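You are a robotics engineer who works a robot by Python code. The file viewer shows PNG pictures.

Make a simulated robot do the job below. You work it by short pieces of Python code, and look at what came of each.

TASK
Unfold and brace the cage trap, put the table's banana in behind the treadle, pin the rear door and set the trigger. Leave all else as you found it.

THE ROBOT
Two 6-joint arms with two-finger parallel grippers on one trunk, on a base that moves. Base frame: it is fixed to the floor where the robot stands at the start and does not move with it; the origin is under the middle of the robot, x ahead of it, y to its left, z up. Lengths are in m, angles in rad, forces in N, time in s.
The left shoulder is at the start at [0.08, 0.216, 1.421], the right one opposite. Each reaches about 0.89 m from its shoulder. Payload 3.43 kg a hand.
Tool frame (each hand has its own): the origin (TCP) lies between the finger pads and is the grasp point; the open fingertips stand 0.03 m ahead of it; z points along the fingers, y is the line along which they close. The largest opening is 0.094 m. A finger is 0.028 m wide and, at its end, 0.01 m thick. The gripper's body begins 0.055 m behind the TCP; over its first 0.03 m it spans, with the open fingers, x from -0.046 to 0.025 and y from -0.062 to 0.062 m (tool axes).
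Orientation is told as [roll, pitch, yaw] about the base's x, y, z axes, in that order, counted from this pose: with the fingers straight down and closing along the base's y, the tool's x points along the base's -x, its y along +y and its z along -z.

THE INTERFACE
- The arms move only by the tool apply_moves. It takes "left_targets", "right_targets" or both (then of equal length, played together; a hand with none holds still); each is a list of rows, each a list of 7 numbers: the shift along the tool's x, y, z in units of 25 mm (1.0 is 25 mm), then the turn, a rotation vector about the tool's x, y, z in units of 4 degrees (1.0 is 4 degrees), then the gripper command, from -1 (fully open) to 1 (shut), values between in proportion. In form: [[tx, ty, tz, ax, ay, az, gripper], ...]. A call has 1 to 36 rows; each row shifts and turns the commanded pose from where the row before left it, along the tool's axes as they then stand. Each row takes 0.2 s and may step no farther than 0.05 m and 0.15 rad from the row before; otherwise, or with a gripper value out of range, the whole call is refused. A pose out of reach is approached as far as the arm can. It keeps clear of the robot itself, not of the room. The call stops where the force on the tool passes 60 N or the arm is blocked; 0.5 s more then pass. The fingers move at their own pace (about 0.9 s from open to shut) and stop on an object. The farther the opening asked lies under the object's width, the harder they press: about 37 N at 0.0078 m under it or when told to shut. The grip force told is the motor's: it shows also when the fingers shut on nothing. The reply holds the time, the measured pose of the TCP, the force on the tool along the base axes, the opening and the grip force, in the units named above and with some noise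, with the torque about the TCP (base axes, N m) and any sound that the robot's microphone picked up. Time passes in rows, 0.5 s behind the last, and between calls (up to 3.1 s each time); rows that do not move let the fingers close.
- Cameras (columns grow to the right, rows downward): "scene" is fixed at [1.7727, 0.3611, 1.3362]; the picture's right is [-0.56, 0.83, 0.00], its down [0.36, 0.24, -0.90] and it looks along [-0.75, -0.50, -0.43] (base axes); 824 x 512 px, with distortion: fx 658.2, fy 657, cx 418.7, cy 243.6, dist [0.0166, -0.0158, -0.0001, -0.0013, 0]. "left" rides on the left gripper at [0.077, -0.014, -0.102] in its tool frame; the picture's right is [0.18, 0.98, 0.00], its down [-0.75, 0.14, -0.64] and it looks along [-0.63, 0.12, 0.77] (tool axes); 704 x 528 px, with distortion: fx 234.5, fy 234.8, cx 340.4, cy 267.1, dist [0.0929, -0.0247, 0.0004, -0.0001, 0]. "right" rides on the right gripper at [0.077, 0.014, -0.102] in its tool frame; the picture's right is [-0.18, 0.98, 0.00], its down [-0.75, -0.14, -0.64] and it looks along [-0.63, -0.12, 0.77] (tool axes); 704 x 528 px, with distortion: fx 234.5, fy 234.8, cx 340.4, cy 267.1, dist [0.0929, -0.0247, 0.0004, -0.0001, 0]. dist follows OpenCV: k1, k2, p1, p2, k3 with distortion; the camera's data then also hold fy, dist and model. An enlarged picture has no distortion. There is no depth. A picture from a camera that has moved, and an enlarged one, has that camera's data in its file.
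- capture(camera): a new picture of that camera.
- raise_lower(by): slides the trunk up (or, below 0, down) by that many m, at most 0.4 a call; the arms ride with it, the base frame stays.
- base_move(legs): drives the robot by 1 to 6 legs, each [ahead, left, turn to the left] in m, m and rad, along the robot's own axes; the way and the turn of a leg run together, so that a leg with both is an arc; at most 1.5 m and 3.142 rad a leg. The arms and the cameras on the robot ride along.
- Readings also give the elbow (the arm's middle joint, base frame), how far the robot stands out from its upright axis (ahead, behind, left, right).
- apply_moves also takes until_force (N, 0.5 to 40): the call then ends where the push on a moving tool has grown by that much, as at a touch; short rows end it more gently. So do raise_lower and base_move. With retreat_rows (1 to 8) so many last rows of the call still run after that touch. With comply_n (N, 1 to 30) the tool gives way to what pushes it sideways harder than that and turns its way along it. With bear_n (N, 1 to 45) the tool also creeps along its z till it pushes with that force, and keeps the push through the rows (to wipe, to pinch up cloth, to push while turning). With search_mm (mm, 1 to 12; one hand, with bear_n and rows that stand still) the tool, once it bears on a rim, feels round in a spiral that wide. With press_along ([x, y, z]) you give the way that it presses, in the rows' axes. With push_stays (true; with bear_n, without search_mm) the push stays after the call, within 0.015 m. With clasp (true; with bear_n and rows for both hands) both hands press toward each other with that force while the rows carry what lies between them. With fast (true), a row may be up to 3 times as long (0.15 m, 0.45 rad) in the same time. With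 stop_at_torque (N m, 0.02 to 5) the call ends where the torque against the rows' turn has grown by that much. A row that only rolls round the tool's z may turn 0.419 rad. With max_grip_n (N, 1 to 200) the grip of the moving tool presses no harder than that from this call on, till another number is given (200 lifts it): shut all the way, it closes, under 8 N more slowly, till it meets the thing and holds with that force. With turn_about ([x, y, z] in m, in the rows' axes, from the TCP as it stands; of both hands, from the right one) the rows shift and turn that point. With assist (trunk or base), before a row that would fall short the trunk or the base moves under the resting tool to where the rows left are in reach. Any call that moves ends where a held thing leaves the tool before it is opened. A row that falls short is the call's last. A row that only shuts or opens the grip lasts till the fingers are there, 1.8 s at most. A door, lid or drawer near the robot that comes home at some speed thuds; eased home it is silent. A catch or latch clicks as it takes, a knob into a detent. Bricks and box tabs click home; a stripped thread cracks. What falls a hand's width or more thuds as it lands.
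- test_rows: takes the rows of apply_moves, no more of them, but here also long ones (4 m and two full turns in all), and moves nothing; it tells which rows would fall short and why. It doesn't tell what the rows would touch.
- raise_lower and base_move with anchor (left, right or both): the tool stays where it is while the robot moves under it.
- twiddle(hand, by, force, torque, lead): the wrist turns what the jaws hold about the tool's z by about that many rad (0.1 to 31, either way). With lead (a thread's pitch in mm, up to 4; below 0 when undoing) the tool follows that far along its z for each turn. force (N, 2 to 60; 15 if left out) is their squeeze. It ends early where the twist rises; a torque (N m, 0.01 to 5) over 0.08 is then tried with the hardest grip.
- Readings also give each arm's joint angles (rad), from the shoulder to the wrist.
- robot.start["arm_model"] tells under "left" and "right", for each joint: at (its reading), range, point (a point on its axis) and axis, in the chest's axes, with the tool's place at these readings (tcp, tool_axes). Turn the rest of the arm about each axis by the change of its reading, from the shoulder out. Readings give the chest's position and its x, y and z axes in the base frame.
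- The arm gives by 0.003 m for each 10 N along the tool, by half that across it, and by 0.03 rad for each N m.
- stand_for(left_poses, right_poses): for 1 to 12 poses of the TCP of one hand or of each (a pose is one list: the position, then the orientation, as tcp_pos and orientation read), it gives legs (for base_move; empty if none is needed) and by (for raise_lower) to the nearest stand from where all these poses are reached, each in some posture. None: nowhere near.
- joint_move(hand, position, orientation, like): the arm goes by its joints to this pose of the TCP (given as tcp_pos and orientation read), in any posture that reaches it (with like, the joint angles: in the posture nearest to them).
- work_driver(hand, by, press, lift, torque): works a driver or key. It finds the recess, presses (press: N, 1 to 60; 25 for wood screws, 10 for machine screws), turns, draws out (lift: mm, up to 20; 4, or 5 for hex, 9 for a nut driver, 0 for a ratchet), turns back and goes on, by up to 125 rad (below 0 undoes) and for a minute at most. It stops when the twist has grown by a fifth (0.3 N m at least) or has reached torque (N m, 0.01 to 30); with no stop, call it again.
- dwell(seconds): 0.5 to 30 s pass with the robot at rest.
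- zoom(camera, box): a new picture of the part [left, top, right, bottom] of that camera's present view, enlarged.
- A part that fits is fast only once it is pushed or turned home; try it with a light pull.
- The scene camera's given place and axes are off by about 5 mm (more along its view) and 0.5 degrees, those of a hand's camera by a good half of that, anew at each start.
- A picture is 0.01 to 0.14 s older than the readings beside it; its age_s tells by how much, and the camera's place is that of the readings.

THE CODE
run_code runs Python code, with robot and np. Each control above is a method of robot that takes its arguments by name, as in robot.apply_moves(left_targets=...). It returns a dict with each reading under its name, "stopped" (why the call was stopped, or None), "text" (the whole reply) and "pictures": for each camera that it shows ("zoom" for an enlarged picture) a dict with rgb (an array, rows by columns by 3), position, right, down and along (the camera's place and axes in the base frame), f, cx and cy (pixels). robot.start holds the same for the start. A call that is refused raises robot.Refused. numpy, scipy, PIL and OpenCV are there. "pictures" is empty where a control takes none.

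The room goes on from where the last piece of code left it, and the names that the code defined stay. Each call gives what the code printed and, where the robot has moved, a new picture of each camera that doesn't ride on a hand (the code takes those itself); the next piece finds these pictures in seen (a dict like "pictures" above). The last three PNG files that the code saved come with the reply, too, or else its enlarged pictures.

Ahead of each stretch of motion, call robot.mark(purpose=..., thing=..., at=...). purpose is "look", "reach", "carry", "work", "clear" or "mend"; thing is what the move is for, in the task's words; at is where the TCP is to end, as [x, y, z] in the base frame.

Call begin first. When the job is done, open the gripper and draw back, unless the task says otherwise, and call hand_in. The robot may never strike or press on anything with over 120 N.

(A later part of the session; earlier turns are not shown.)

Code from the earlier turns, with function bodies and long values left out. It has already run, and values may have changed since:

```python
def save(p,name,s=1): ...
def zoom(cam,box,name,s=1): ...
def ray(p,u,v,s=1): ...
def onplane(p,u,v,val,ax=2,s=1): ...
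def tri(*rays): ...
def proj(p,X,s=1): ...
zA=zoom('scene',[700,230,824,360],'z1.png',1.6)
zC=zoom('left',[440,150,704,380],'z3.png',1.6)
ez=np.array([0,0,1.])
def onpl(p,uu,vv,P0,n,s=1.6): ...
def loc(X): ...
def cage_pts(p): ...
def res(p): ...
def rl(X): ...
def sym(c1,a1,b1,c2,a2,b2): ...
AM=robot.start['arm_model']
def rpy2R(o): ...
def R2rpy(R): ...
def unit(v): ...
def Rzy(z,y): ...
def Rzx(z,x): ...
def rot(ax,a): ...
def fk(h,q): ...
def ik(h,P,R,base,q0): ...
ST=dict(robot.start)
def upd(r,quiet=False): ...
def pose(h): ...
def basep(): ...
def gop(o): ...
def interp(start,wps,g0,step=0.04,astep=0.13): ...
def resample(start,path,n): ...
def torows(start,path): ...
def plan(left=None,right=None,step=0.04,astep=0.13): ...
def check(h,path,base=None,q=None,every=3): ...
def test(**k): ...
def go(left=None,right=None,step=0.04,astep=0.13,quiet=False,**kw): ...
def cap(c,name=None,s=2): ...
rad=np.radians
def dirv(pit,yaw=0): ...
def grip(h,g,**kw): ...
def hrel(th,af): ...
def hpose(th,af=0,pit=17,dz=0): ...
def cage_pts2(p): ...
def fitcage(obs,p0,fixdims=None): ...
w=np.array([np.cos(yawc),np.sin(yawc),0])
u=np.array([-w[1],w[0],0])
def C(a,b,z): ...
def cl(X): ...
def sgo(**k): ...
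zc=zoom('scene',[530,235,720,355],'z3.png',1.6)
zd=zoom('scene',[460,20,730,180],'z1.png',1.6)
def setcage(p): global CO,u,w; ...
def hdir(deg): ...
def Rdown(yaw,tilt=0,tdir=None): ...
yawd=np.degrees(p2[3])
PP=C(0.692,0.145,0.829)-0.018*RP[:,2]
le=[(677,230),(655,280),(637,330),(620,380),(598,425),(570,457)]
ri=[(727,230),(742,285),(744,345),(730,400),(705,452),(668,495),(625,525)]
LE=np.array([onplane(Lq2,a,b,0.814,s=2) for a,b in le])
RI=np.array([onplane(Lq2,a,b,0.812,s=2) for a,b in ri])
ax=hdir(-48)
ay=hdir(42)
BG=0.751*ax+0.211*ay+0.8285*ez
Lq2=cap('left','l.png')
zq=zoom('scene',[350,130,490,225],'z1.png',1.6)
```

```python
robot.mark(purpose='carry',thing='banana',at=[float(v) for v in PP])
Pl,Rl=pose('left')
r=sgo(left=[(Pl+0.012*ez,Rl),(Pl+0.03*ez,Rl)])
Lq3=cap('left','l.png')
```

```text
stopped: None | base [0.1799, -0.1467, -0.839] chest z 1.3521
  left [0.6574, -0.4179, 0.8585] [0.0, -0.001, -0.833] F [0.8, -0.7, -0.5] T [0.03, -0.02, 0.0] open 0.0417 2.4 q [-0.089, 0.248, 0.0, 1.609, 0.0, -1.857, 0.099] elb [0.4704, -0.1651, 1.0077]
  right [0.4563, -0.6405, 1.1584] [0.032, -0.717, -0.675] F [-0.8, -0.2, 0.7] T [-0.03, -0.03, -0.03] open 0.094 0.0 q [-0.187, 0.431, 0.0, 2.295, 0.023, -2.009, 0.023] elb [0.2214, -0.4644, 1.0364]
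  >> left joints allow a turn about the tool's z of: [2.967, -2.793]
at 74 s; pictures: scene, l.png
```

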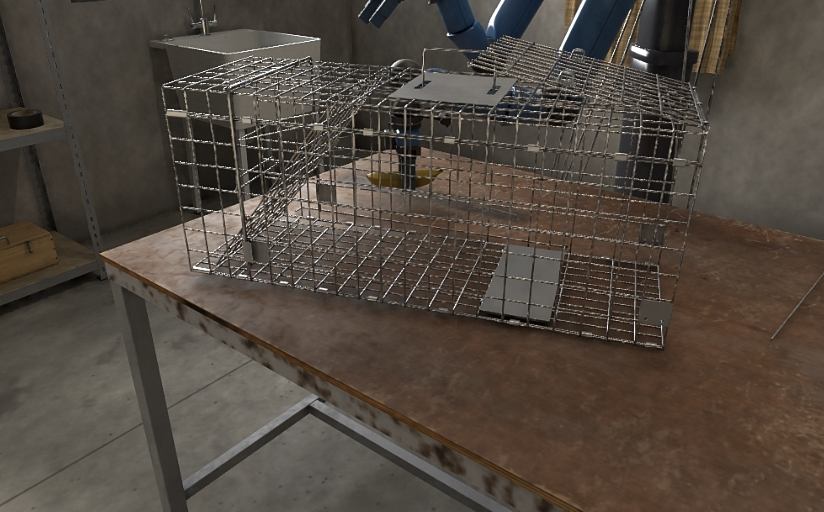

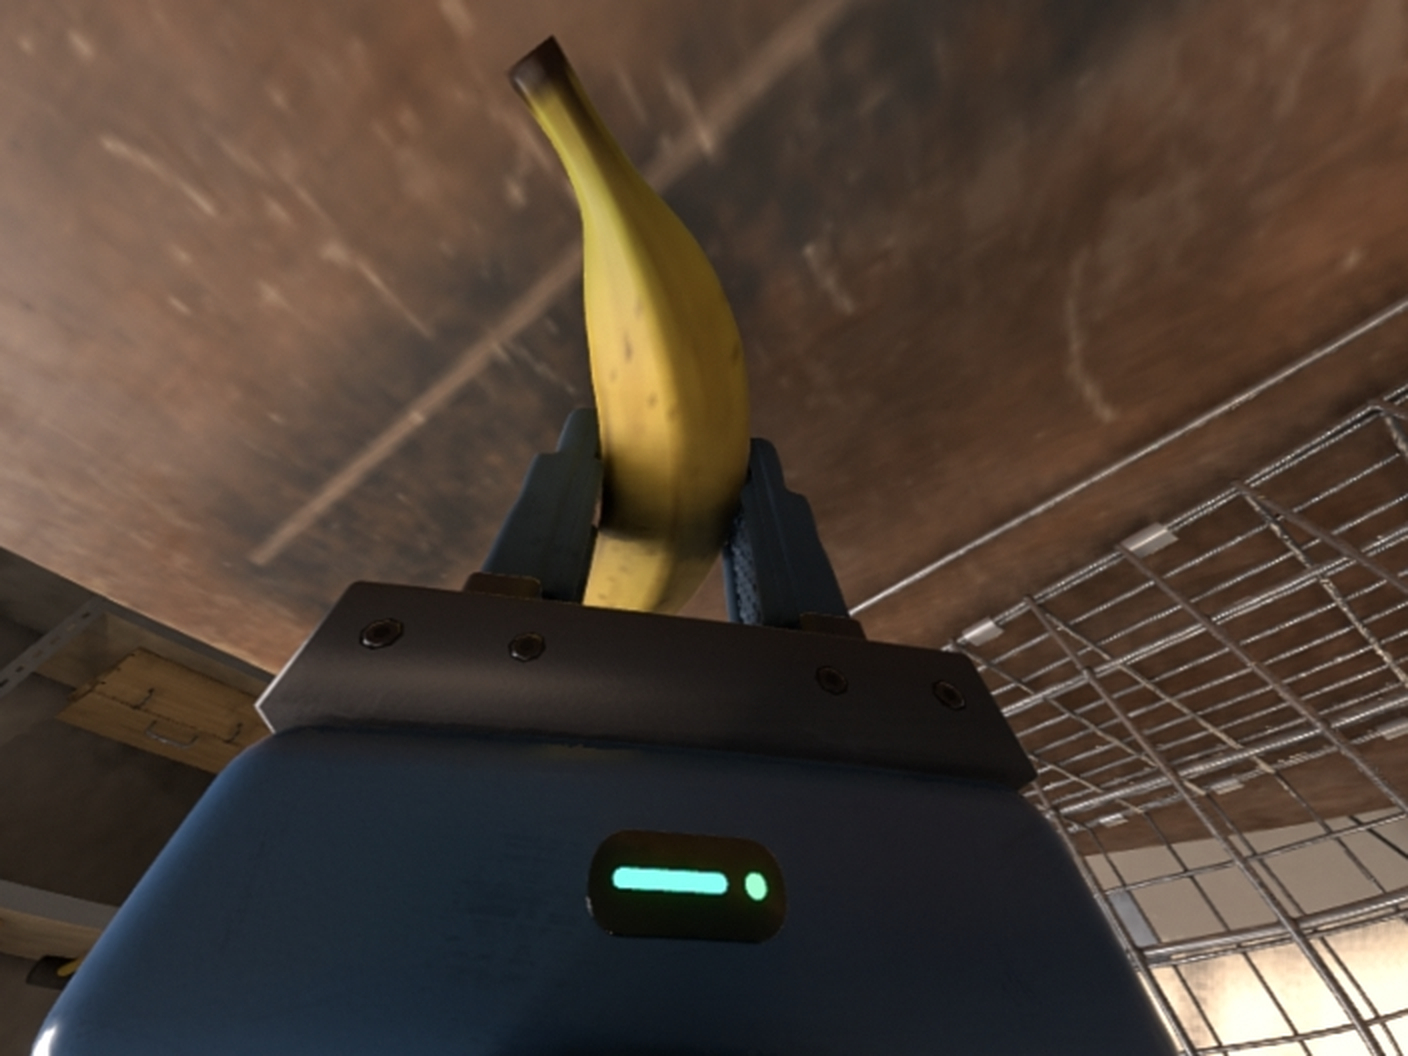

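```python
b0=basep();Rb=rot(ez,b0[2])
def shoulder(h): b=basep();return rot(ez,b[2])@np.array(AM[h]['point'][1])+[b[0],b[1],b[3]]
def arcleg(x,y,th):
    b=ST['robot x, y, heading'];d=rot(ez,-b[2])@np.array([x-b[0],y-b[1],0]);t=th-b[2]
    v=rot(ez,-t/2)@d*(1 if abs(t)<1e-4 else (t/2)/np.sin(t/2));return [float(v[0]),float(v[1]),float(t)]
Pr,Rr=pose('right');sh=shoulder('right')
wr=[(sh+rot(ez,-rad(a))@(Pr-sh)*[1,1,0]+(Pr[2]-sh[2]-0.04*a/54)*ez,rot(ez,-rad(a))@Rr) for a in (9,18,27,36,45,54)]
tl=Rb@np.array([0.31,0.17,0])+[b0[0],b0[1],0.868]
k=dict(left=[(tl,Rdown(-31))],right=wr,astep=0.1)
check('left',plan(**k)['left'],every=20)
r=sgo(**k,max_grip_n=7)
leg=arcleg(0.19,0.09,0);print(leg)
if ST['left_opening']>0.039: r=upd(robot.base_move(legs=[leg]))
Lq3=cap('left','l.png')
```

```text
left 0 [ 0.645 -0.405  0.859] q [-0.09  0.2   0.    1.67 -0.   -1.87  0.13] err 0.000 elb [ 0.46 -0.15  1.  ] wr [ 0.65 -0.41  1.06]
left 11 [ 0.513 -0.266  0.868] q [-0.2  -0.31  0.    2.24 -0.   -1.93  0.5 ] err 0.000 elb [0.36 0.   1.  ] wr [ 0.51 -0.27  1.07]
stopped: None | base [0.1799, -0.1467, -0.839] chest z 1.3513
  left [0.513, -0.2633, 0.867] [-0.002, -0.003, -0.547] F [-0.1, 0.5, -1.9] T [0.0, 0.02, 0.0] open 0.0412 4.5 q [-0.194, -0.319, 0.0, 2.25, 0.002, -1.927, 0.489] elb [0.3549, 0.0033, 0.996]
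  right [0.0635, -0.83, 1.1181] [0.031, -0.717, -1.616] F [0.4, 0.7, 0.0] T [0.0, -0.01, 0.0] open 0.094 0.1 q [0.754, 0.321, 0.0, 2.279, 0.021, -1.88, 0.021] elb [0.0702, -0.5005, 1.0207]
  >> left joints allow a turn about the tool's z of: [3.491, -2.443]
  >> right joints allow a turn about the tool's z of: [2.967, -2.967]
[-0.0897951862558226, 0.2268864320046322, 0.839]
stopped: None | base [0.1944, 0.088, 0.005] chest z 1.3507
  left [0.4988, 0.2617, 0.8671] [-0.004, -0.004, 0.302] F [-0.3, -0.6, -1.7] T [0.02, 0.02, -0.01] open 0.0412 4.8 q [-0.192, -0.318, 0.0, 2.25, 0.002, -1.929, 0.487] elb [0.1948, 0.3192, 0.993]
  right [0.6285, -0.4492, 1.1174] [0.03, -0.721, -0.766] F [-0.2, -0.3, -1.2] T [-0.01, 0.04, 0.0] open 0.094 0.0 q [0.752, 0.321, 0.0, 2.279, 0.019, -1.881, 0.021] elb [0.3828, -0.2294, 1.018]
at 80 s; pictures: scene, l.png
```

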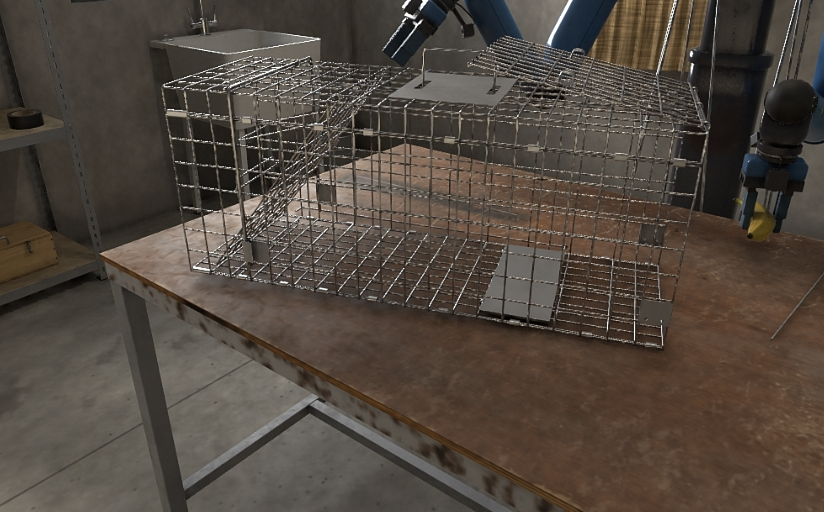

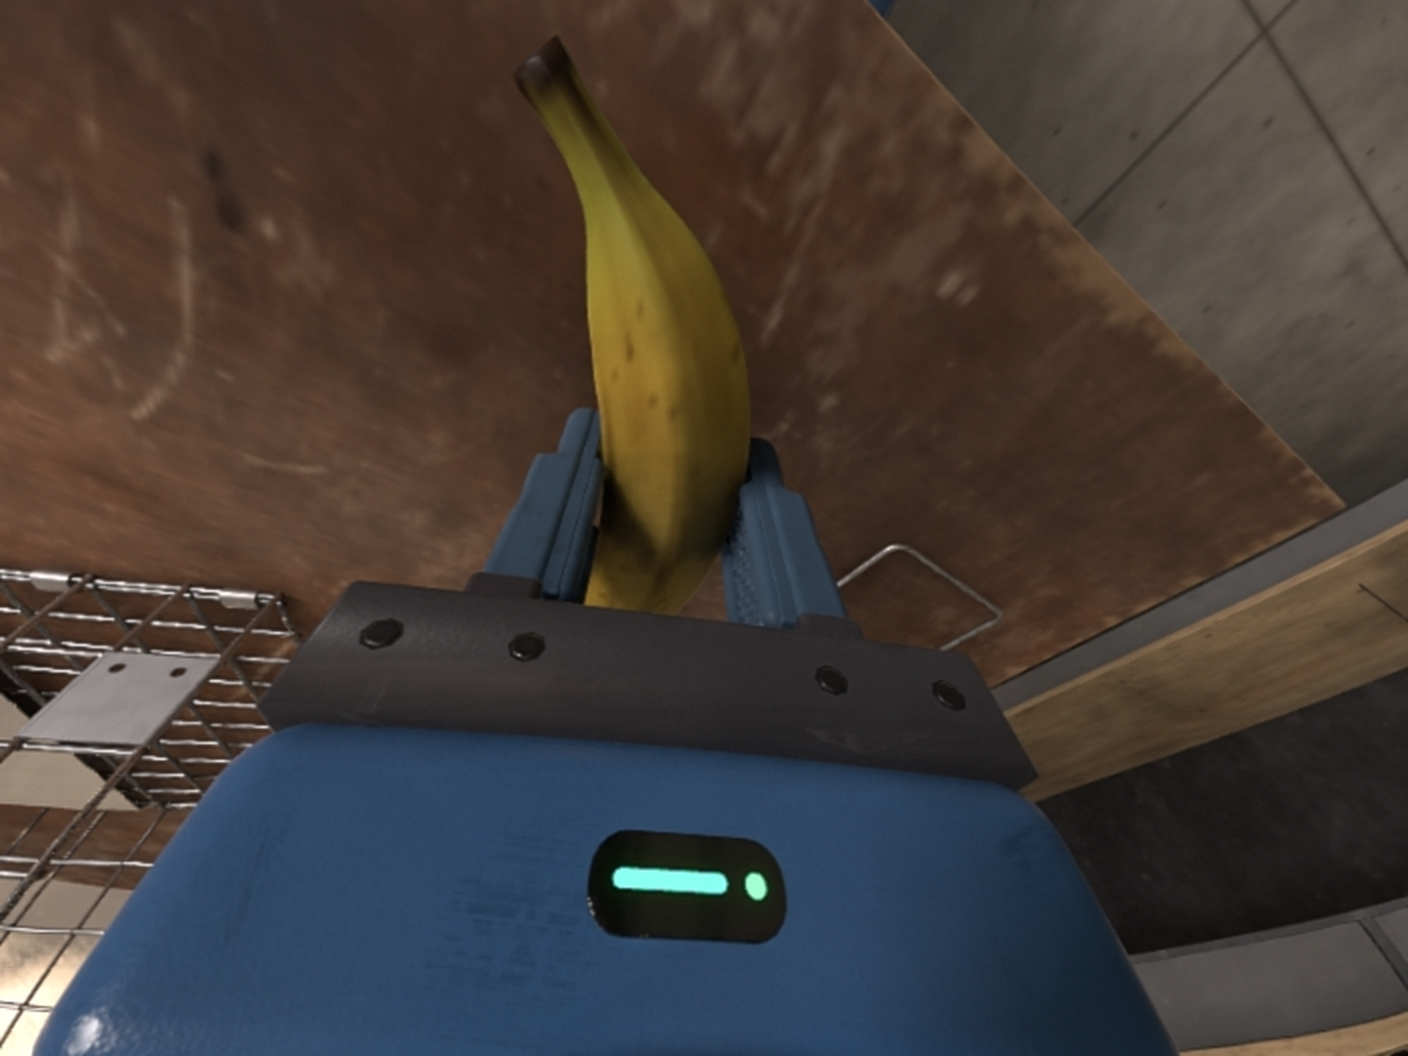

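```python
zh=zoom('left',[0,270,160,390],'z1.png',1.6)
for n,rs in dict(hin=[ray(Lq3,118,667,2),ray(zc,792,28,1.6)],hout=[ray(Lq3,178,672,2),ray(zc,878,39,1.6)],corner=[ray(Lq3,280,597,2),ray(zc,886,208,1.6)]).items():
    X,e=tri(*rs);print(n,cl(X),e)
RP=rot(w,-rad(25))@Rdown(yawd)
PP=C(0.695,0.145,0.853)
wps=[(C(0.875,-0.02,0.875),rot(w,-rad(18))@Rdown(yawd)),(C(0.85,0.09,0.875),RP),(C(0.82,0.135,0.875),RP),(C(0.785,0.145,0.873),RP),(C(0.71,0.145,0.868),RP,None,0.025),(PP+0.006*ez,RP),(PP,RP)]
check('left',plan(left=wps,step=0.035)['left'],every=4)
robot.mark(purpose='carry',thing='banana',at=[float(v) for v in PP])
r=sgo(left=wps,step=0.035)
Lq4=cap('left','l.png');zq=zoom('scene',[480,100,800,360],'z2.png',1.6)
```

```text
hin [ 0.7349 -0.0054  0.8455] [0.0026, 0.0026]
hout [ 0.7557 -0.005   0.8454] [0.0027, 0.0027]
corner [ 0.7642 -0.0012  0.7996] [0.0027, 0.0027]
left 0 [0.533 0.255 0.869] q [-0.14 -0.24  0.    2.19  0.08 -1.91  0.46] err 0.000 elb [0.22 0.31 0.99] wr [0.53 0.27 1.07]
left 4 [0.662 0.239 0.875] q [-0.01  0.07  0.    1.86  0.34 -1.81  0.4 ] err 0.000 elb [0.33 0.31 0.99] wr [0.64 0.3  1.07]
left 8 [0.772 0.237 0.875] q [ 0.02  0.35  0.    1.45  0.42 -1.67  0.34] err 0.000 elb [0.43 0.31 1.02] wr [0.75 0.32 1.06]
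left 12 [0.823 0.181 0.872] q [-0.09  0.51  0.    1.19  0.4  -1.53  0.4 ] err 0.000 elb [0.48 0.29 1.05] wr [0.8  0.26 1.06]
left 16 [0.844 0.113 0.859] q [-0.2   0.62  0.    0.96  0.39 -1.38  0.46] err 0.000 elb [0.51 0.26 1.08] wr [0.82 0.2  1.04]
left 17 [0.844 0.113 0.853] q [-0.2   0.63  0.    0.93  0.39 -1.36  0.45] err 0.000 elb [0.51 0.26 1.08] wr [0.82 0.2  1.04]
stopped: None | base [0.1944, 0.088, 0.005] chest z 1.3504
  left [0.8447, 0.112, 0.8534] [-0.433, 0.0, 0.295] F [0.0, 0.0, -1.4] T [0.01, -0.01, -0.01] open 0.0412 4.7 q [-0.206, 0.632, 0.0, 0.927, 0.386, -1.36, 0.449] elb [0.5087, 0.2584, 1.0772]
  right [0.6281, -0.4499, 1.1176] [0.032, -0.72, -0.767] F [0.7, 0.0, 0.3] T [-0.03, -0.02, -0.02] open 0.094 0.0 q [0.752, 0.321, 0.0, 2.279, 0.019, -1.881, 0.021] elb [0.3828, -0.2294, 1.018]
  >> left joints allow a turn about the tool's z of: [3.316, -2.443]
at 84 s; pictures: scene, z1.png, l.png, z2.png
```

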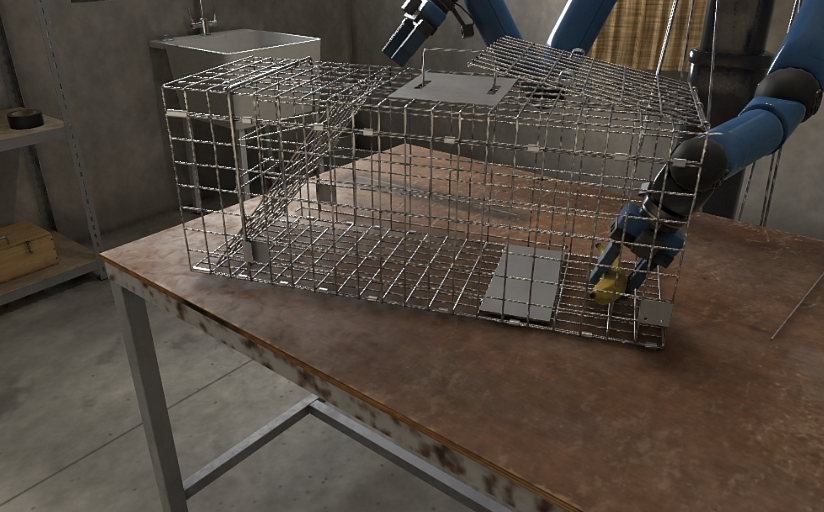

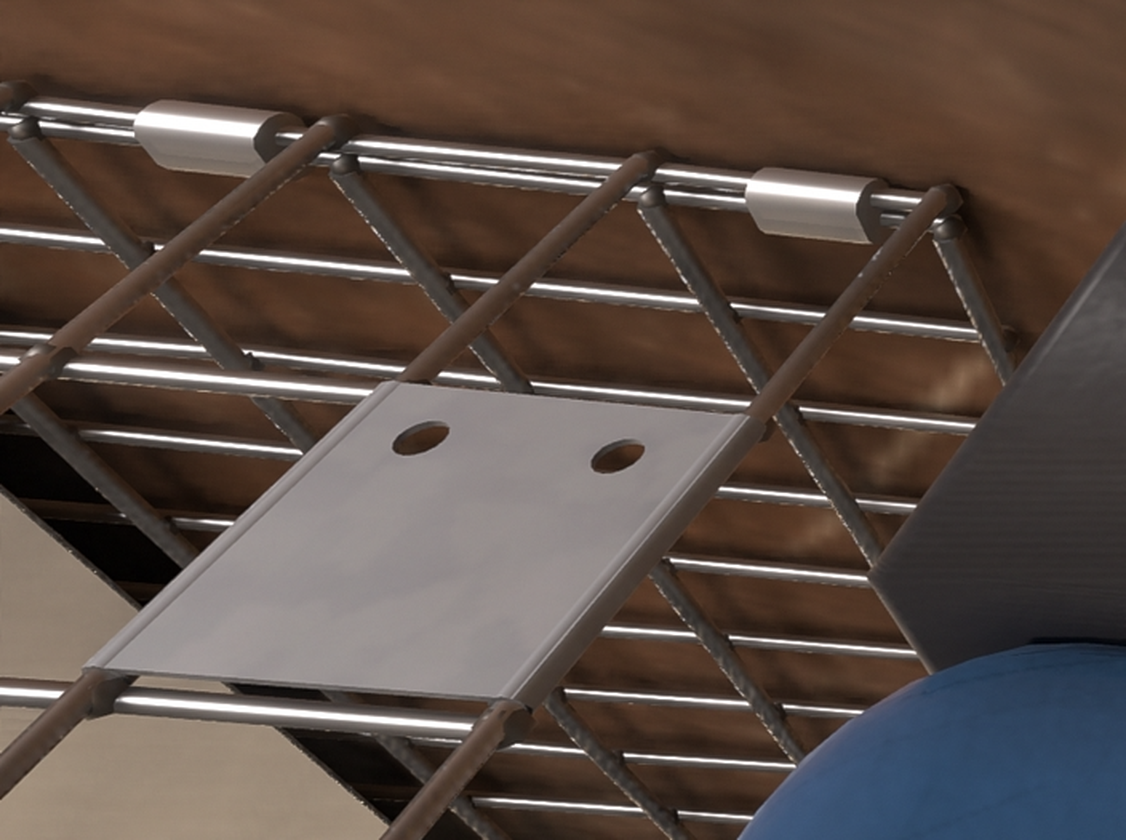

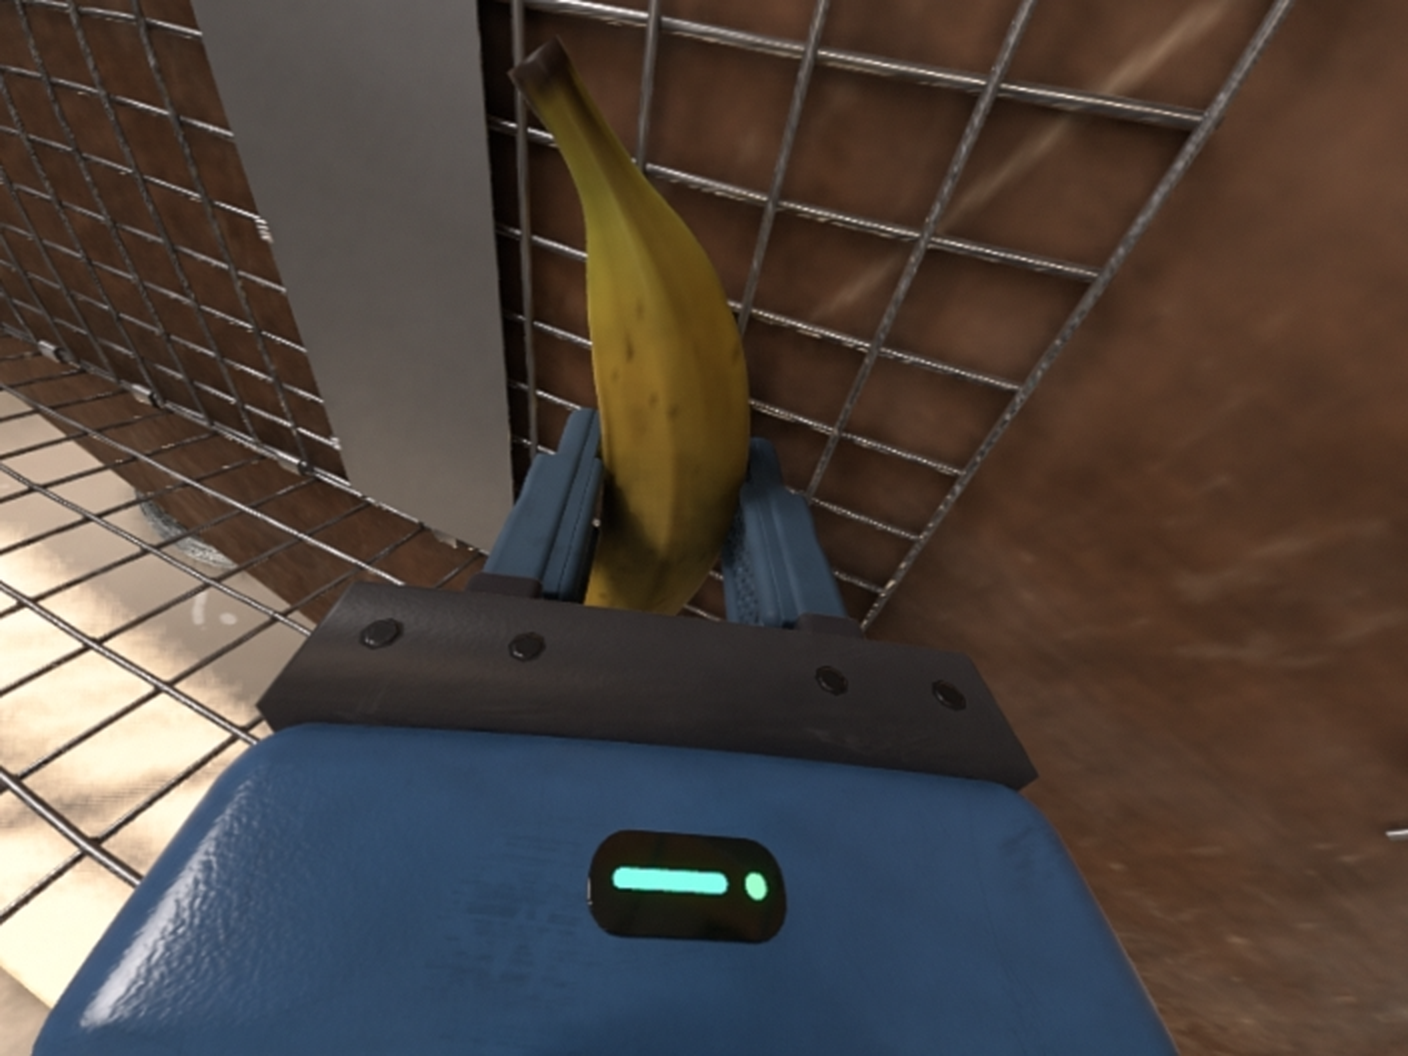

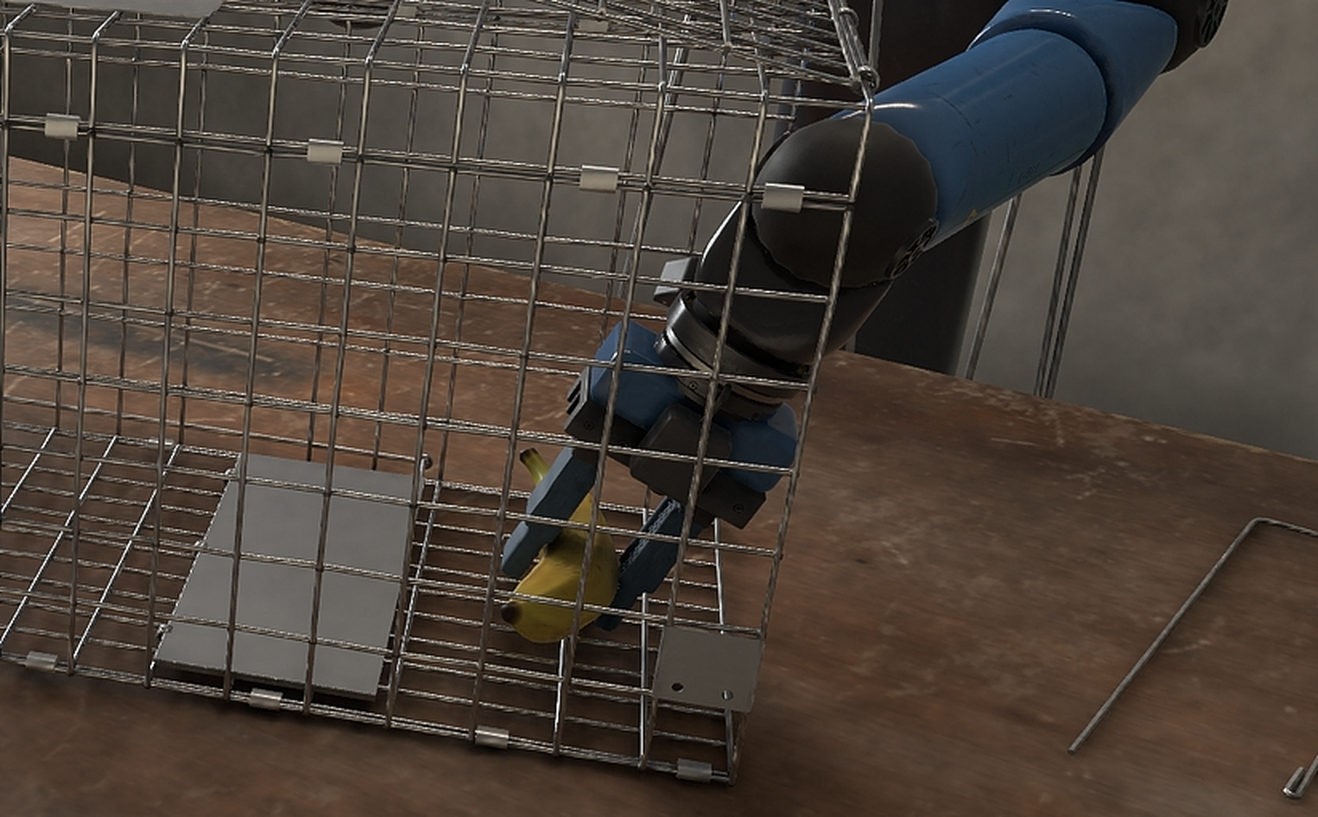

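```python
r=sgo(left=[(PP-0.003*ez,RP)],quiet=True)
robot.mark(purpose='clear',thing='banana',at=[float(v) for v in C(0.85,0.11,0.92)])
r=grip('left',gop(0.052))
RP2=rot(w,-rad(35))@Rdown(yawd)
r=sgo(left=[(PP-0.02*RP[:,2],rot(w,-rad(2))@RP,None,0.012),(C(0.735,0.145,0.888),RP2),(C(0.80,0.145,0.90),RP2),(C(0.85,0.11,0.92),RP2)])
Lq5=cap('left','l.png');zq=zoom('scene',[530,220,720,355],'z2.png',1.6)
```

```text
stopped: None | base [0.1944, 0.0879, 0.005] chest z 1.3504
  left [0.8444, 0.113, 0.8504] [-0.439, -0.001, 0.301] F [0.3, -0.2, 0.2] T [-0.03, 0.02, 0.02] open 0.052 0.1 q [-0.204, 0.623, 0.0, 0.932, 0.391, -1.351, 0.45] elb [0.5066, 0.2601, 1.0771]
  right [0.6278, -0.4502, 1.1177] [0.032, -0.72, -0.767] F [0.6, -0.8, -0.3] T [0.0, 0.0, 0.0] open 0.094 0.1 q [0.752, 0.321, 0.0, 2.279, 0.019, -1.881, 0.021] elb [0.3828, -0.2294, 1.018]
  >> left_mean force: [0.01, -0.07, -0.83]
  >> right_mean force: [0.01, -0.02, 0.1]
  >> left joints allow a turn about the tool's z of: [3.316, -2.443]
stopped: None | base [0.1944, 0.0879, 0.005] chest z 1.3504
  left [0.7644, 0.2502, 0.9201] [-0.612, 0.005, 0.297] F [0.6, -1.2, -0.4] T [0.0, -0.02, 0.02] open 0.052 0.1 q [0.119, 0.326, 0.0, 1.574, 0.614, -1.751, 0.33] elb [0.4186, 0.325, 1.0186]
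  right [0.6284, -0.4502, 1.1174] [0.032, -0.72, -0.767] F [0.1, -0.1, 0.6] T [-0.01, -0.02, 0.01] open 0.094 0.0 q [0.752, 0.321, 0.0, 2.279, 0.019, -1.881, 0.021] elb [0.3828, -0.2294, 1.018]
  >> left joints allow a turn about the tool's z of: [3.316, -2.618]
at 88 s; pictures: scene, l.png, z2.png
```

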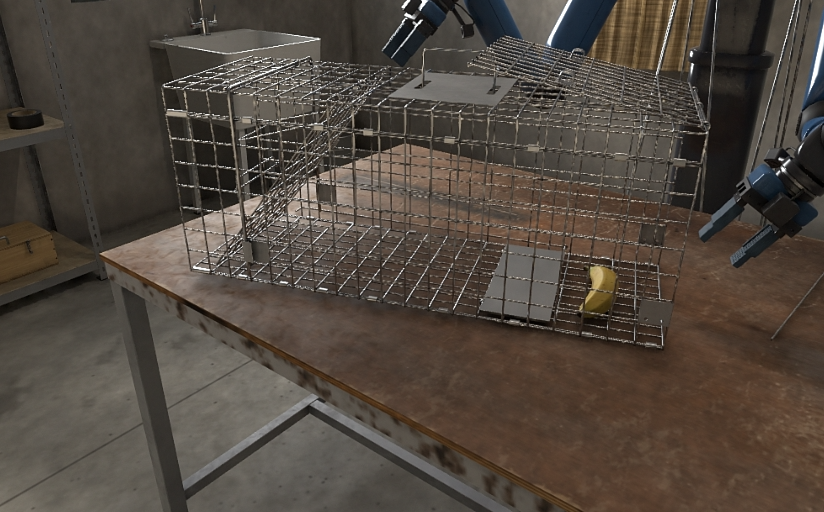

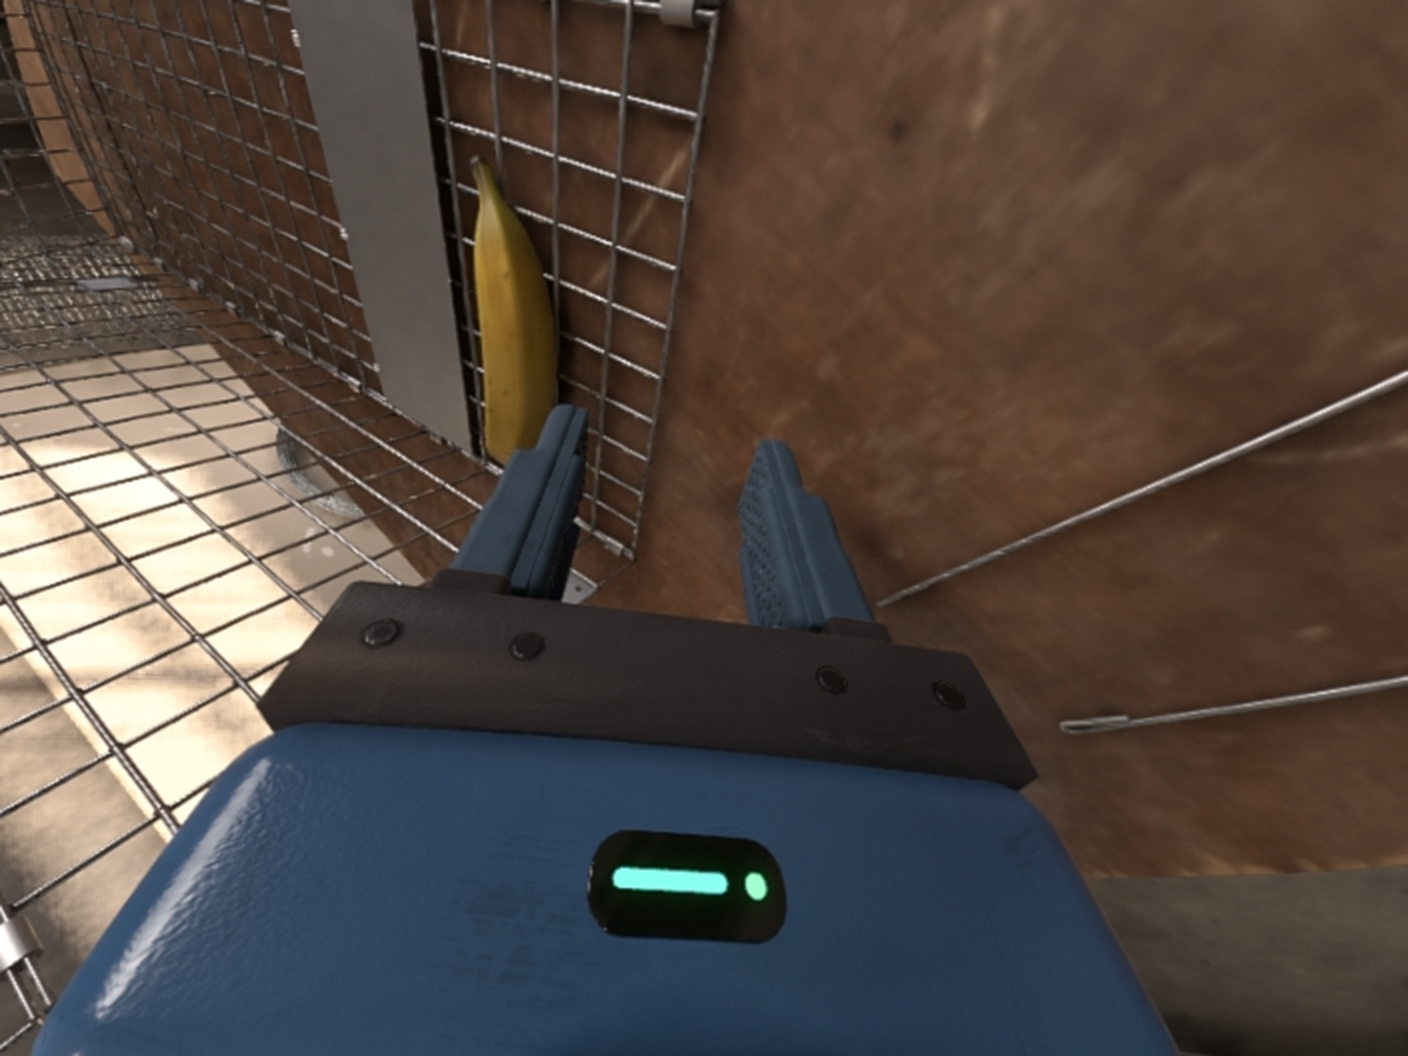

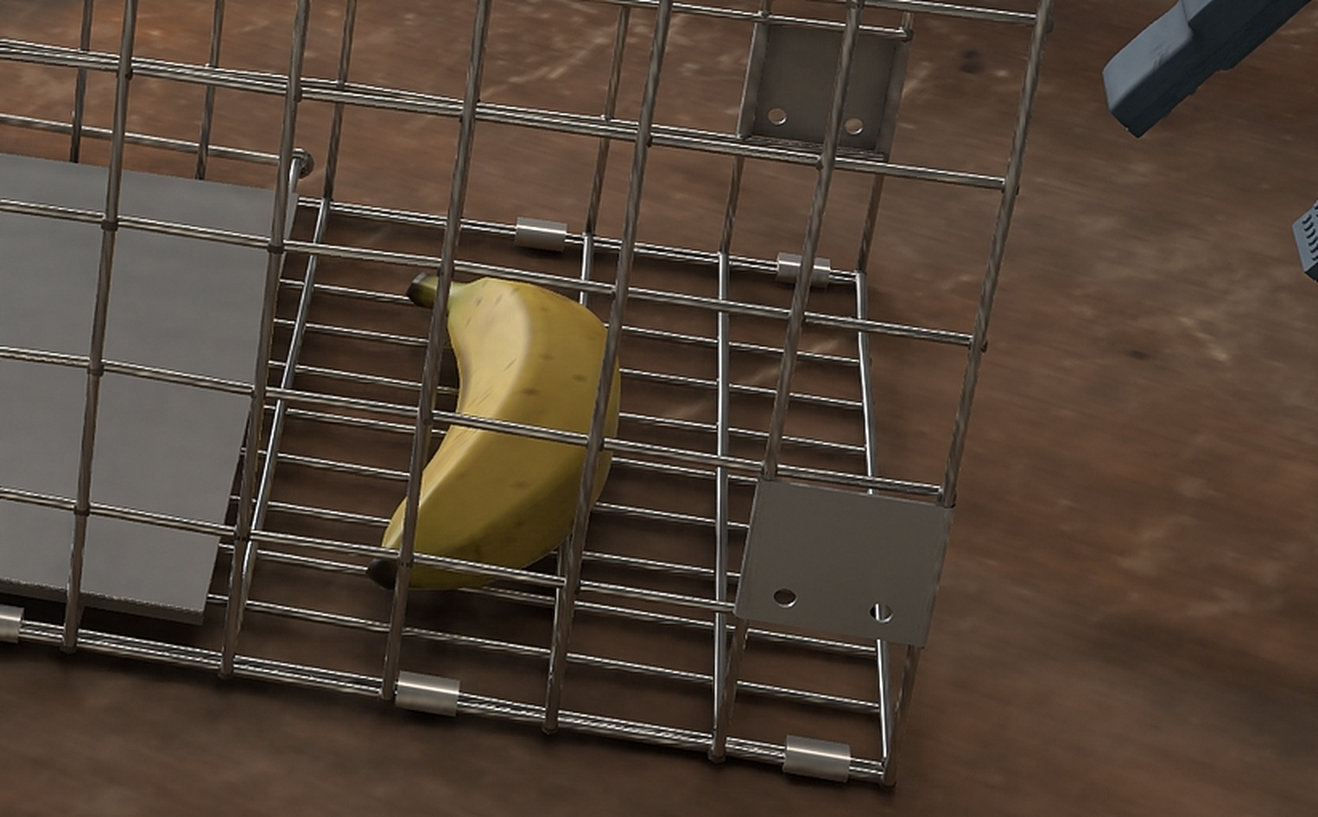

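```python
zp1=zoom('left',[420,260,600,395],'z1.png',1.6)
zp2=zoom('scene',[744,290,824,365],'z2.png',1.6)
TZ=0.8018
print('straight',[onplane(Lq5,a,b,TZ,s=2) for a,b in ((880,603),(1150,489),(1400,378))])
print('hooked',[onplane(Lq5,a,b,TZ,s=2) for a,b in ((1063,728),(1250,705),(1400,683))])
print('corners',[onplane(Lq3,a,b,TZ,s=2) for a,b in ((897,543),(1004,616))],[onplane(zC,a,b,TZ,s=1.6) for a,b in ((678,159),(849,235),(258,552),(333,646))])
print(tri(ray(Lq5,880,603,2),ray(zA,806,688,1.6)),tri(ray(Lq3,897,546,2),ray(zC,680,163,1.6)))
HNG=C(0.7685,0,1.116)
def ddir(ph): return -u*np.cos(rad(ph))+ez*np.sin(rad(ph))
def dnorm(ph): return u*np.sin(rad(ph))+ez*np.cos(rad(ph))
def dpose(ph,b=-0.005,r_=0.135): return (HNG+r_*ddir(ph)+0.005*dnorm(ph)+b*w,Rzx(w,-ddir(ph)))
for n,(a,b,bb) in dict(freefar=(41,240,0.262),w2=(409,331,0.262),w3=(598,381,0.262),w4=(791,432,0.262),hingefar=(1186,546,0.262),ring=(1203,531,0.235),freenear=(215,98,0.006),loop=(518,295,0.237)).items(): print(n,cl(onpl(zd,a,b,C(0,bb,0),w)))
B4=[0.0,0.11,0,1.351]
q=check('left',[dpose(10,-0.06)+(0,)]+[dpose(p)+(0,) for p in range(10,261,25)],B4,q=[-0.5,0.5,0,1.2,-1,-0.8,-0.8],every=1)
```

```text
straight [array([0.8254, 0.332 , 0.8018]), array([0.7202, 0.3487, 0.8018]), array([0.6692, 0.3562, 0.8018])]
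hooked [array([0.8108, 0.4188, 0.8018]), array([0.7543, 0.4294, 0.8018]), array([0.7215, 0.4354, 0.8018])]
corners [array([0.5104, 0.3817, 0.8018]), array([0.5227, 0.4651, 0.8018])] [array([0.509 , 0.3803, 0.8018]), array([0.5215, 0.4615, 0.8018]), array([0.7074, 0.3499, 0.8018]), array([0.7655, 0.427 , 0.8018])]
(array([0.8279, 0.3364, 0.7983]), [0.0033, 0.0033]) (array([0.5098, 0.3795, 0.8049]), [0.0006, 0.0006])
freefar [0.472  0.262  1.1755]
w2 [0.5696 0.262  1.1577]
w3 [0.6182 0.262  1.1481]
w4 [0.6668 0.262  1.1385]
hingefar [0.7637 0.262  1.117 ]
ring [0.7703 0.235  1.1141]
freenear [0.4721 0.006  1.176 ]
loop [0.5943 0.237  1.1635]
left 0 [ 0.665 -0.003  1.144] q [-0.79  0.61  0.    1.29 -1.4  -1.11 -0.2 ] err 0.000 elb [0.25 0.16 1.08] wr [ 0.47 -0.06  1.14]
left 1 [0.718 0.013 1.144] q [-0.7   0.7   0.    1.13 -1.41 -1.02 -0.13] err 0.000 elb [0.28 0.16 1.1 ] wr [ 0.52 -0.05  1.14]
left 2 [0.711 0.036 1.198] q [-0.68  0.68  0.    1.34 -1.28 -1.04  0.08] err 0.000 elb [0.28 0.17 1.09] wr [ 0.51 -0.02  1.2 ]
left 3 [0.698 0.079 1.235] q [-0.63  0.63  0.    1.57 -1.16 -1.06  0.31] err 0.000 elb [0.28 0.18 1.08] wr [0.5  0.02 1.24]
left 4 [0.681 0.133 1.251] q [-0.56  0.55  0.    1.77 -1.04 -1.07  0.59] err 0.000 elb [0.27 0.21 1.06] wr [0.49 0.07 1.25]
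left 5 [0.664 0.188 1.241] q [-0.47  0.44  0.    1.93 -0.93 -1.05  0.94] err 0.000 elb [0.25 0.24 1.04] wr [0.47 0.13 1.24]
left 6 [0.65  0.234 1.208] q [-0.39  0.31  0.    2.01 -0.87 -0.97  1.38] err 0.000 elb [0.22 0.27 1.02] wr [0.45 0.17 1.21]
left 7 [0.642 0.262 1.157] q [-0.33  0.19  0.    2.   -0.89 -0.85  1.91] err 0.000 elb [0.18 0.29 1.  ] wr [0.45 0.2  1.16]
left 8 [0.64  0.267 1.099] q [-0.31  0.12  0.    1.9  -1.02 -0.74  2.54] err 0.000 elb [0.16 0.3  1.  ] wr [0.44 0.21 1.1 ]
left 9 [0.646 0.248 1.044] q [-0.33  0.11  0.    1.79 -1.02 -0.7   3.  ] err 0.019 elb [0.15 0.3  0.99] wr [0.45 0.2  1.06]
left 10 [0.658 0.209 1.003] q [-0.27  0.11  0.    1.76 -0.59 -0.55  3.  ] err 0.072 elb [0.15 0.31 1.  ] wr [0.46 0.22 1.05]
left 11 [0.674 0.157 0.982] q [-0.23  0.15  0.    1.51 -0.07 -0.13  3.  ] err 0.109 elb [0.17 0.31 1.  ] wr [0.48 0.23 0.99]
at 88 s; pictures: z1.png, z2.png
```

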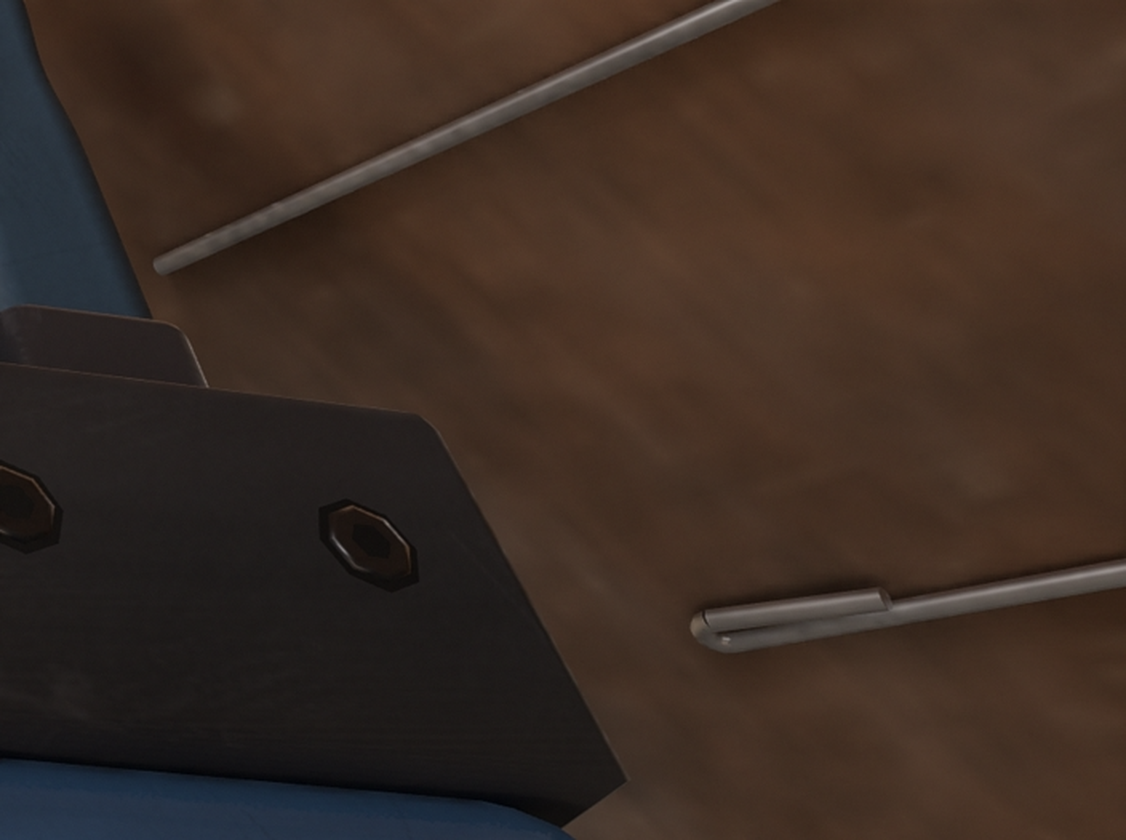

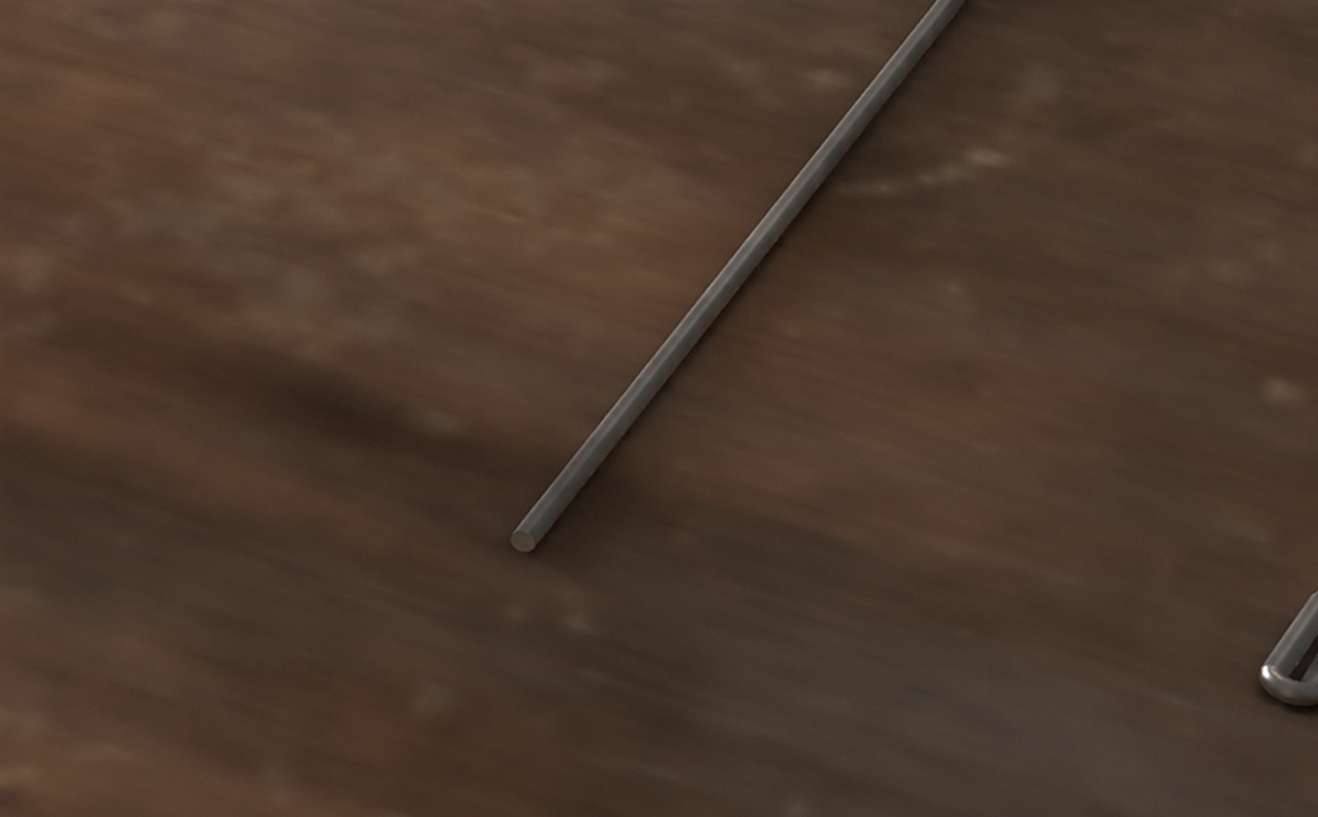

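```python
HNG=C(0.769,0,1.117)
for B4 in ([0.0,0.05,0,1.351],):
    q=check('right',[dpose(11,-0.07)+(0,)]+[dpose(p)+(0,) for p in range(10,261,25)],B4,q=[-0.2,0.5,0,1.5,0,-0.8,-1.4],every=1)
    RV=Rzy(dirv(20),u);RHo=rot(w,-np.pi/2)@RV
    print('handover / insertion')
    q=check('right',[(C(0.80,-0.34,0.93),RHo,0),(C(0.78,-0.34,0.93),rot(w,-np.pi/4)@RV,0),(C(0.755,-0.33,0.93),RV,0),(C(0.755,-0.03,0.93),RV,0)],B4,q=q,every=1)
    q=check('left',[(np.array([0.61,0.41,0.831]),Rdown(-9),0),(C(0.76,-0.24,0.96),Rdown(17),0)],B4,every=1)
```

```text
right 0 [ 0.655 -0.005  1.148] q [-0.26  0.2   0.    1.96  0.07 -0.59  1.32] err 0.000 elb [ 0.18 -0.14  1.  ] wr [ 0.46 -0.07  1.15]
right 1 [0.718 0.013 1.145] q [-0.26  0.36  0.    1.72  0.07 -0.5   1.33] err 0.000 elb [ 0.24 -0.12  1.02] wr [ 0.52 -0.05  1.15]
right 2 [0.711 0.037 1.199] q [-0.32  0.42  0.    1.8  -0.03 -0.65  0.98] err 0.000 elb [ 0.25 -0.11  1.04] wr [ 0.51 -0.02  1.2 ]
right 3 [0.698 0.079 1.236] q [-0.41  0.49  0.    1.83 -0.17 -0.75  0.65] err 0.000 elb [ 0.26 -0.08  1.05] wr [0.5  0.02 1.24]
right 4 [0.681 0.133 1.252] q [-0.53  0.53  0.    1.81 -0.33 -0.8   0.32] err 0.000 elb [ 0.27 -0.06  1.06] wr [0.49 0.07 1.25]
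right 5 [0.664 0.188 1.242] q [-0.65  0.55  0.    1.73 -0.51 -0.78  0.03] err 0.000 elb [ 0.26 -0.03  1.06] wr [0.47 0.13 1.24]
right 6 [0.65  0.234 1.209] q [-0.74  0.55  0.    1.61 -0.7  -0.72 -0.22] err 0.000 elb [ 0.24 -0.02  1.06] wr [0.45 0.17 1.21]
right 7 [0.641 0.262 1.158] q [-0.79  0.53  0.    1.48 -0.9  -0.65 -0.43] err 0.000 elb [ 0.23 -0.01  1.06] wr [0.45 0.2  1.16]
right 8 [0.64  0.268 1.1  ] q [-0.8   0.5   0.    1.35 -1.11 -0.56 -0.61] err 0.000 elb [ 0.22 -0.02  1.05] wr [0.44 0.21 1.1 ]
right 9 [0.646 0.249 1.045] q [-0.76  0.45  0.    1.24 -1.33 -0.48 -0.8 ] err 0.000 elb [ 0.22 -0.03  1.04] wr [0.45 0.19 1.05]
right 10 [0.658 0.21  1.004] q [-0.69  0.4   0.    1.19 -1.51 -0.39 -1.03] err 0.000 elb [ 0.22 -0.05  1.03] wr [0.46 0.15 1.  ]
right 11 [0.674 0.157 0.983] q [-0.58  0.35  0.    1.21 -1.61 -0.29 -1.36] err 0.000 elb [ 0.21 -0.08  1.02] wr [0.48 0.1  0.98]
handover / insertion
right 0 [0.35  0.071 0.93 ] q [-1.31 -0.26  0.    1.75 -1.59 -1.37  0.08] err 0.000 elb [ 0.06 -0.22  0.99] wr [0.14 0.08 0.93]
right 1 [0.355 0.052 0.93 ] q [-1.22 -0.37  0.    1.99 -1.29 -1.2   0.6 ] err 0.000 elb [ 0.05 -0.26  1.  ] wr [0.16 0.04 0.98]
right 2 [0.372 0.031 0.93 ] q [-0.91 -0.5   0.    2.14 -0.94 -0.73  1.04] err 0.000 elb [-0.01 -0.28  1.02] wr [ 0.19 -0.03  1.  ]
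right 3 [0.659 0.119 0.93 ] q [-0.52  0.28  0.    1.36 -0.48 -0.48  0.51] err 0.000 elb [ 0.2  -0.1   1.01] wr [0.48 0.06 1.  ]
left 0 [0.61  0.41  0.831] q [ 0.27  0.59  0.    0.99 -0.   -1.58 -0.42] err 0.000 elb [0.3  0.33 1.07] wr [0.61 0.41 1.04]
left 1 [0.457 0.062 0.96 ] q [-0.5   0.24  0.    1.9  -0.   -2.01  0.79] err 0.032 elb [0.19 0.21 1.01] wr [0.44 0.07 1.15]
at 88 s; pictures: none, as the robot has not moved
```

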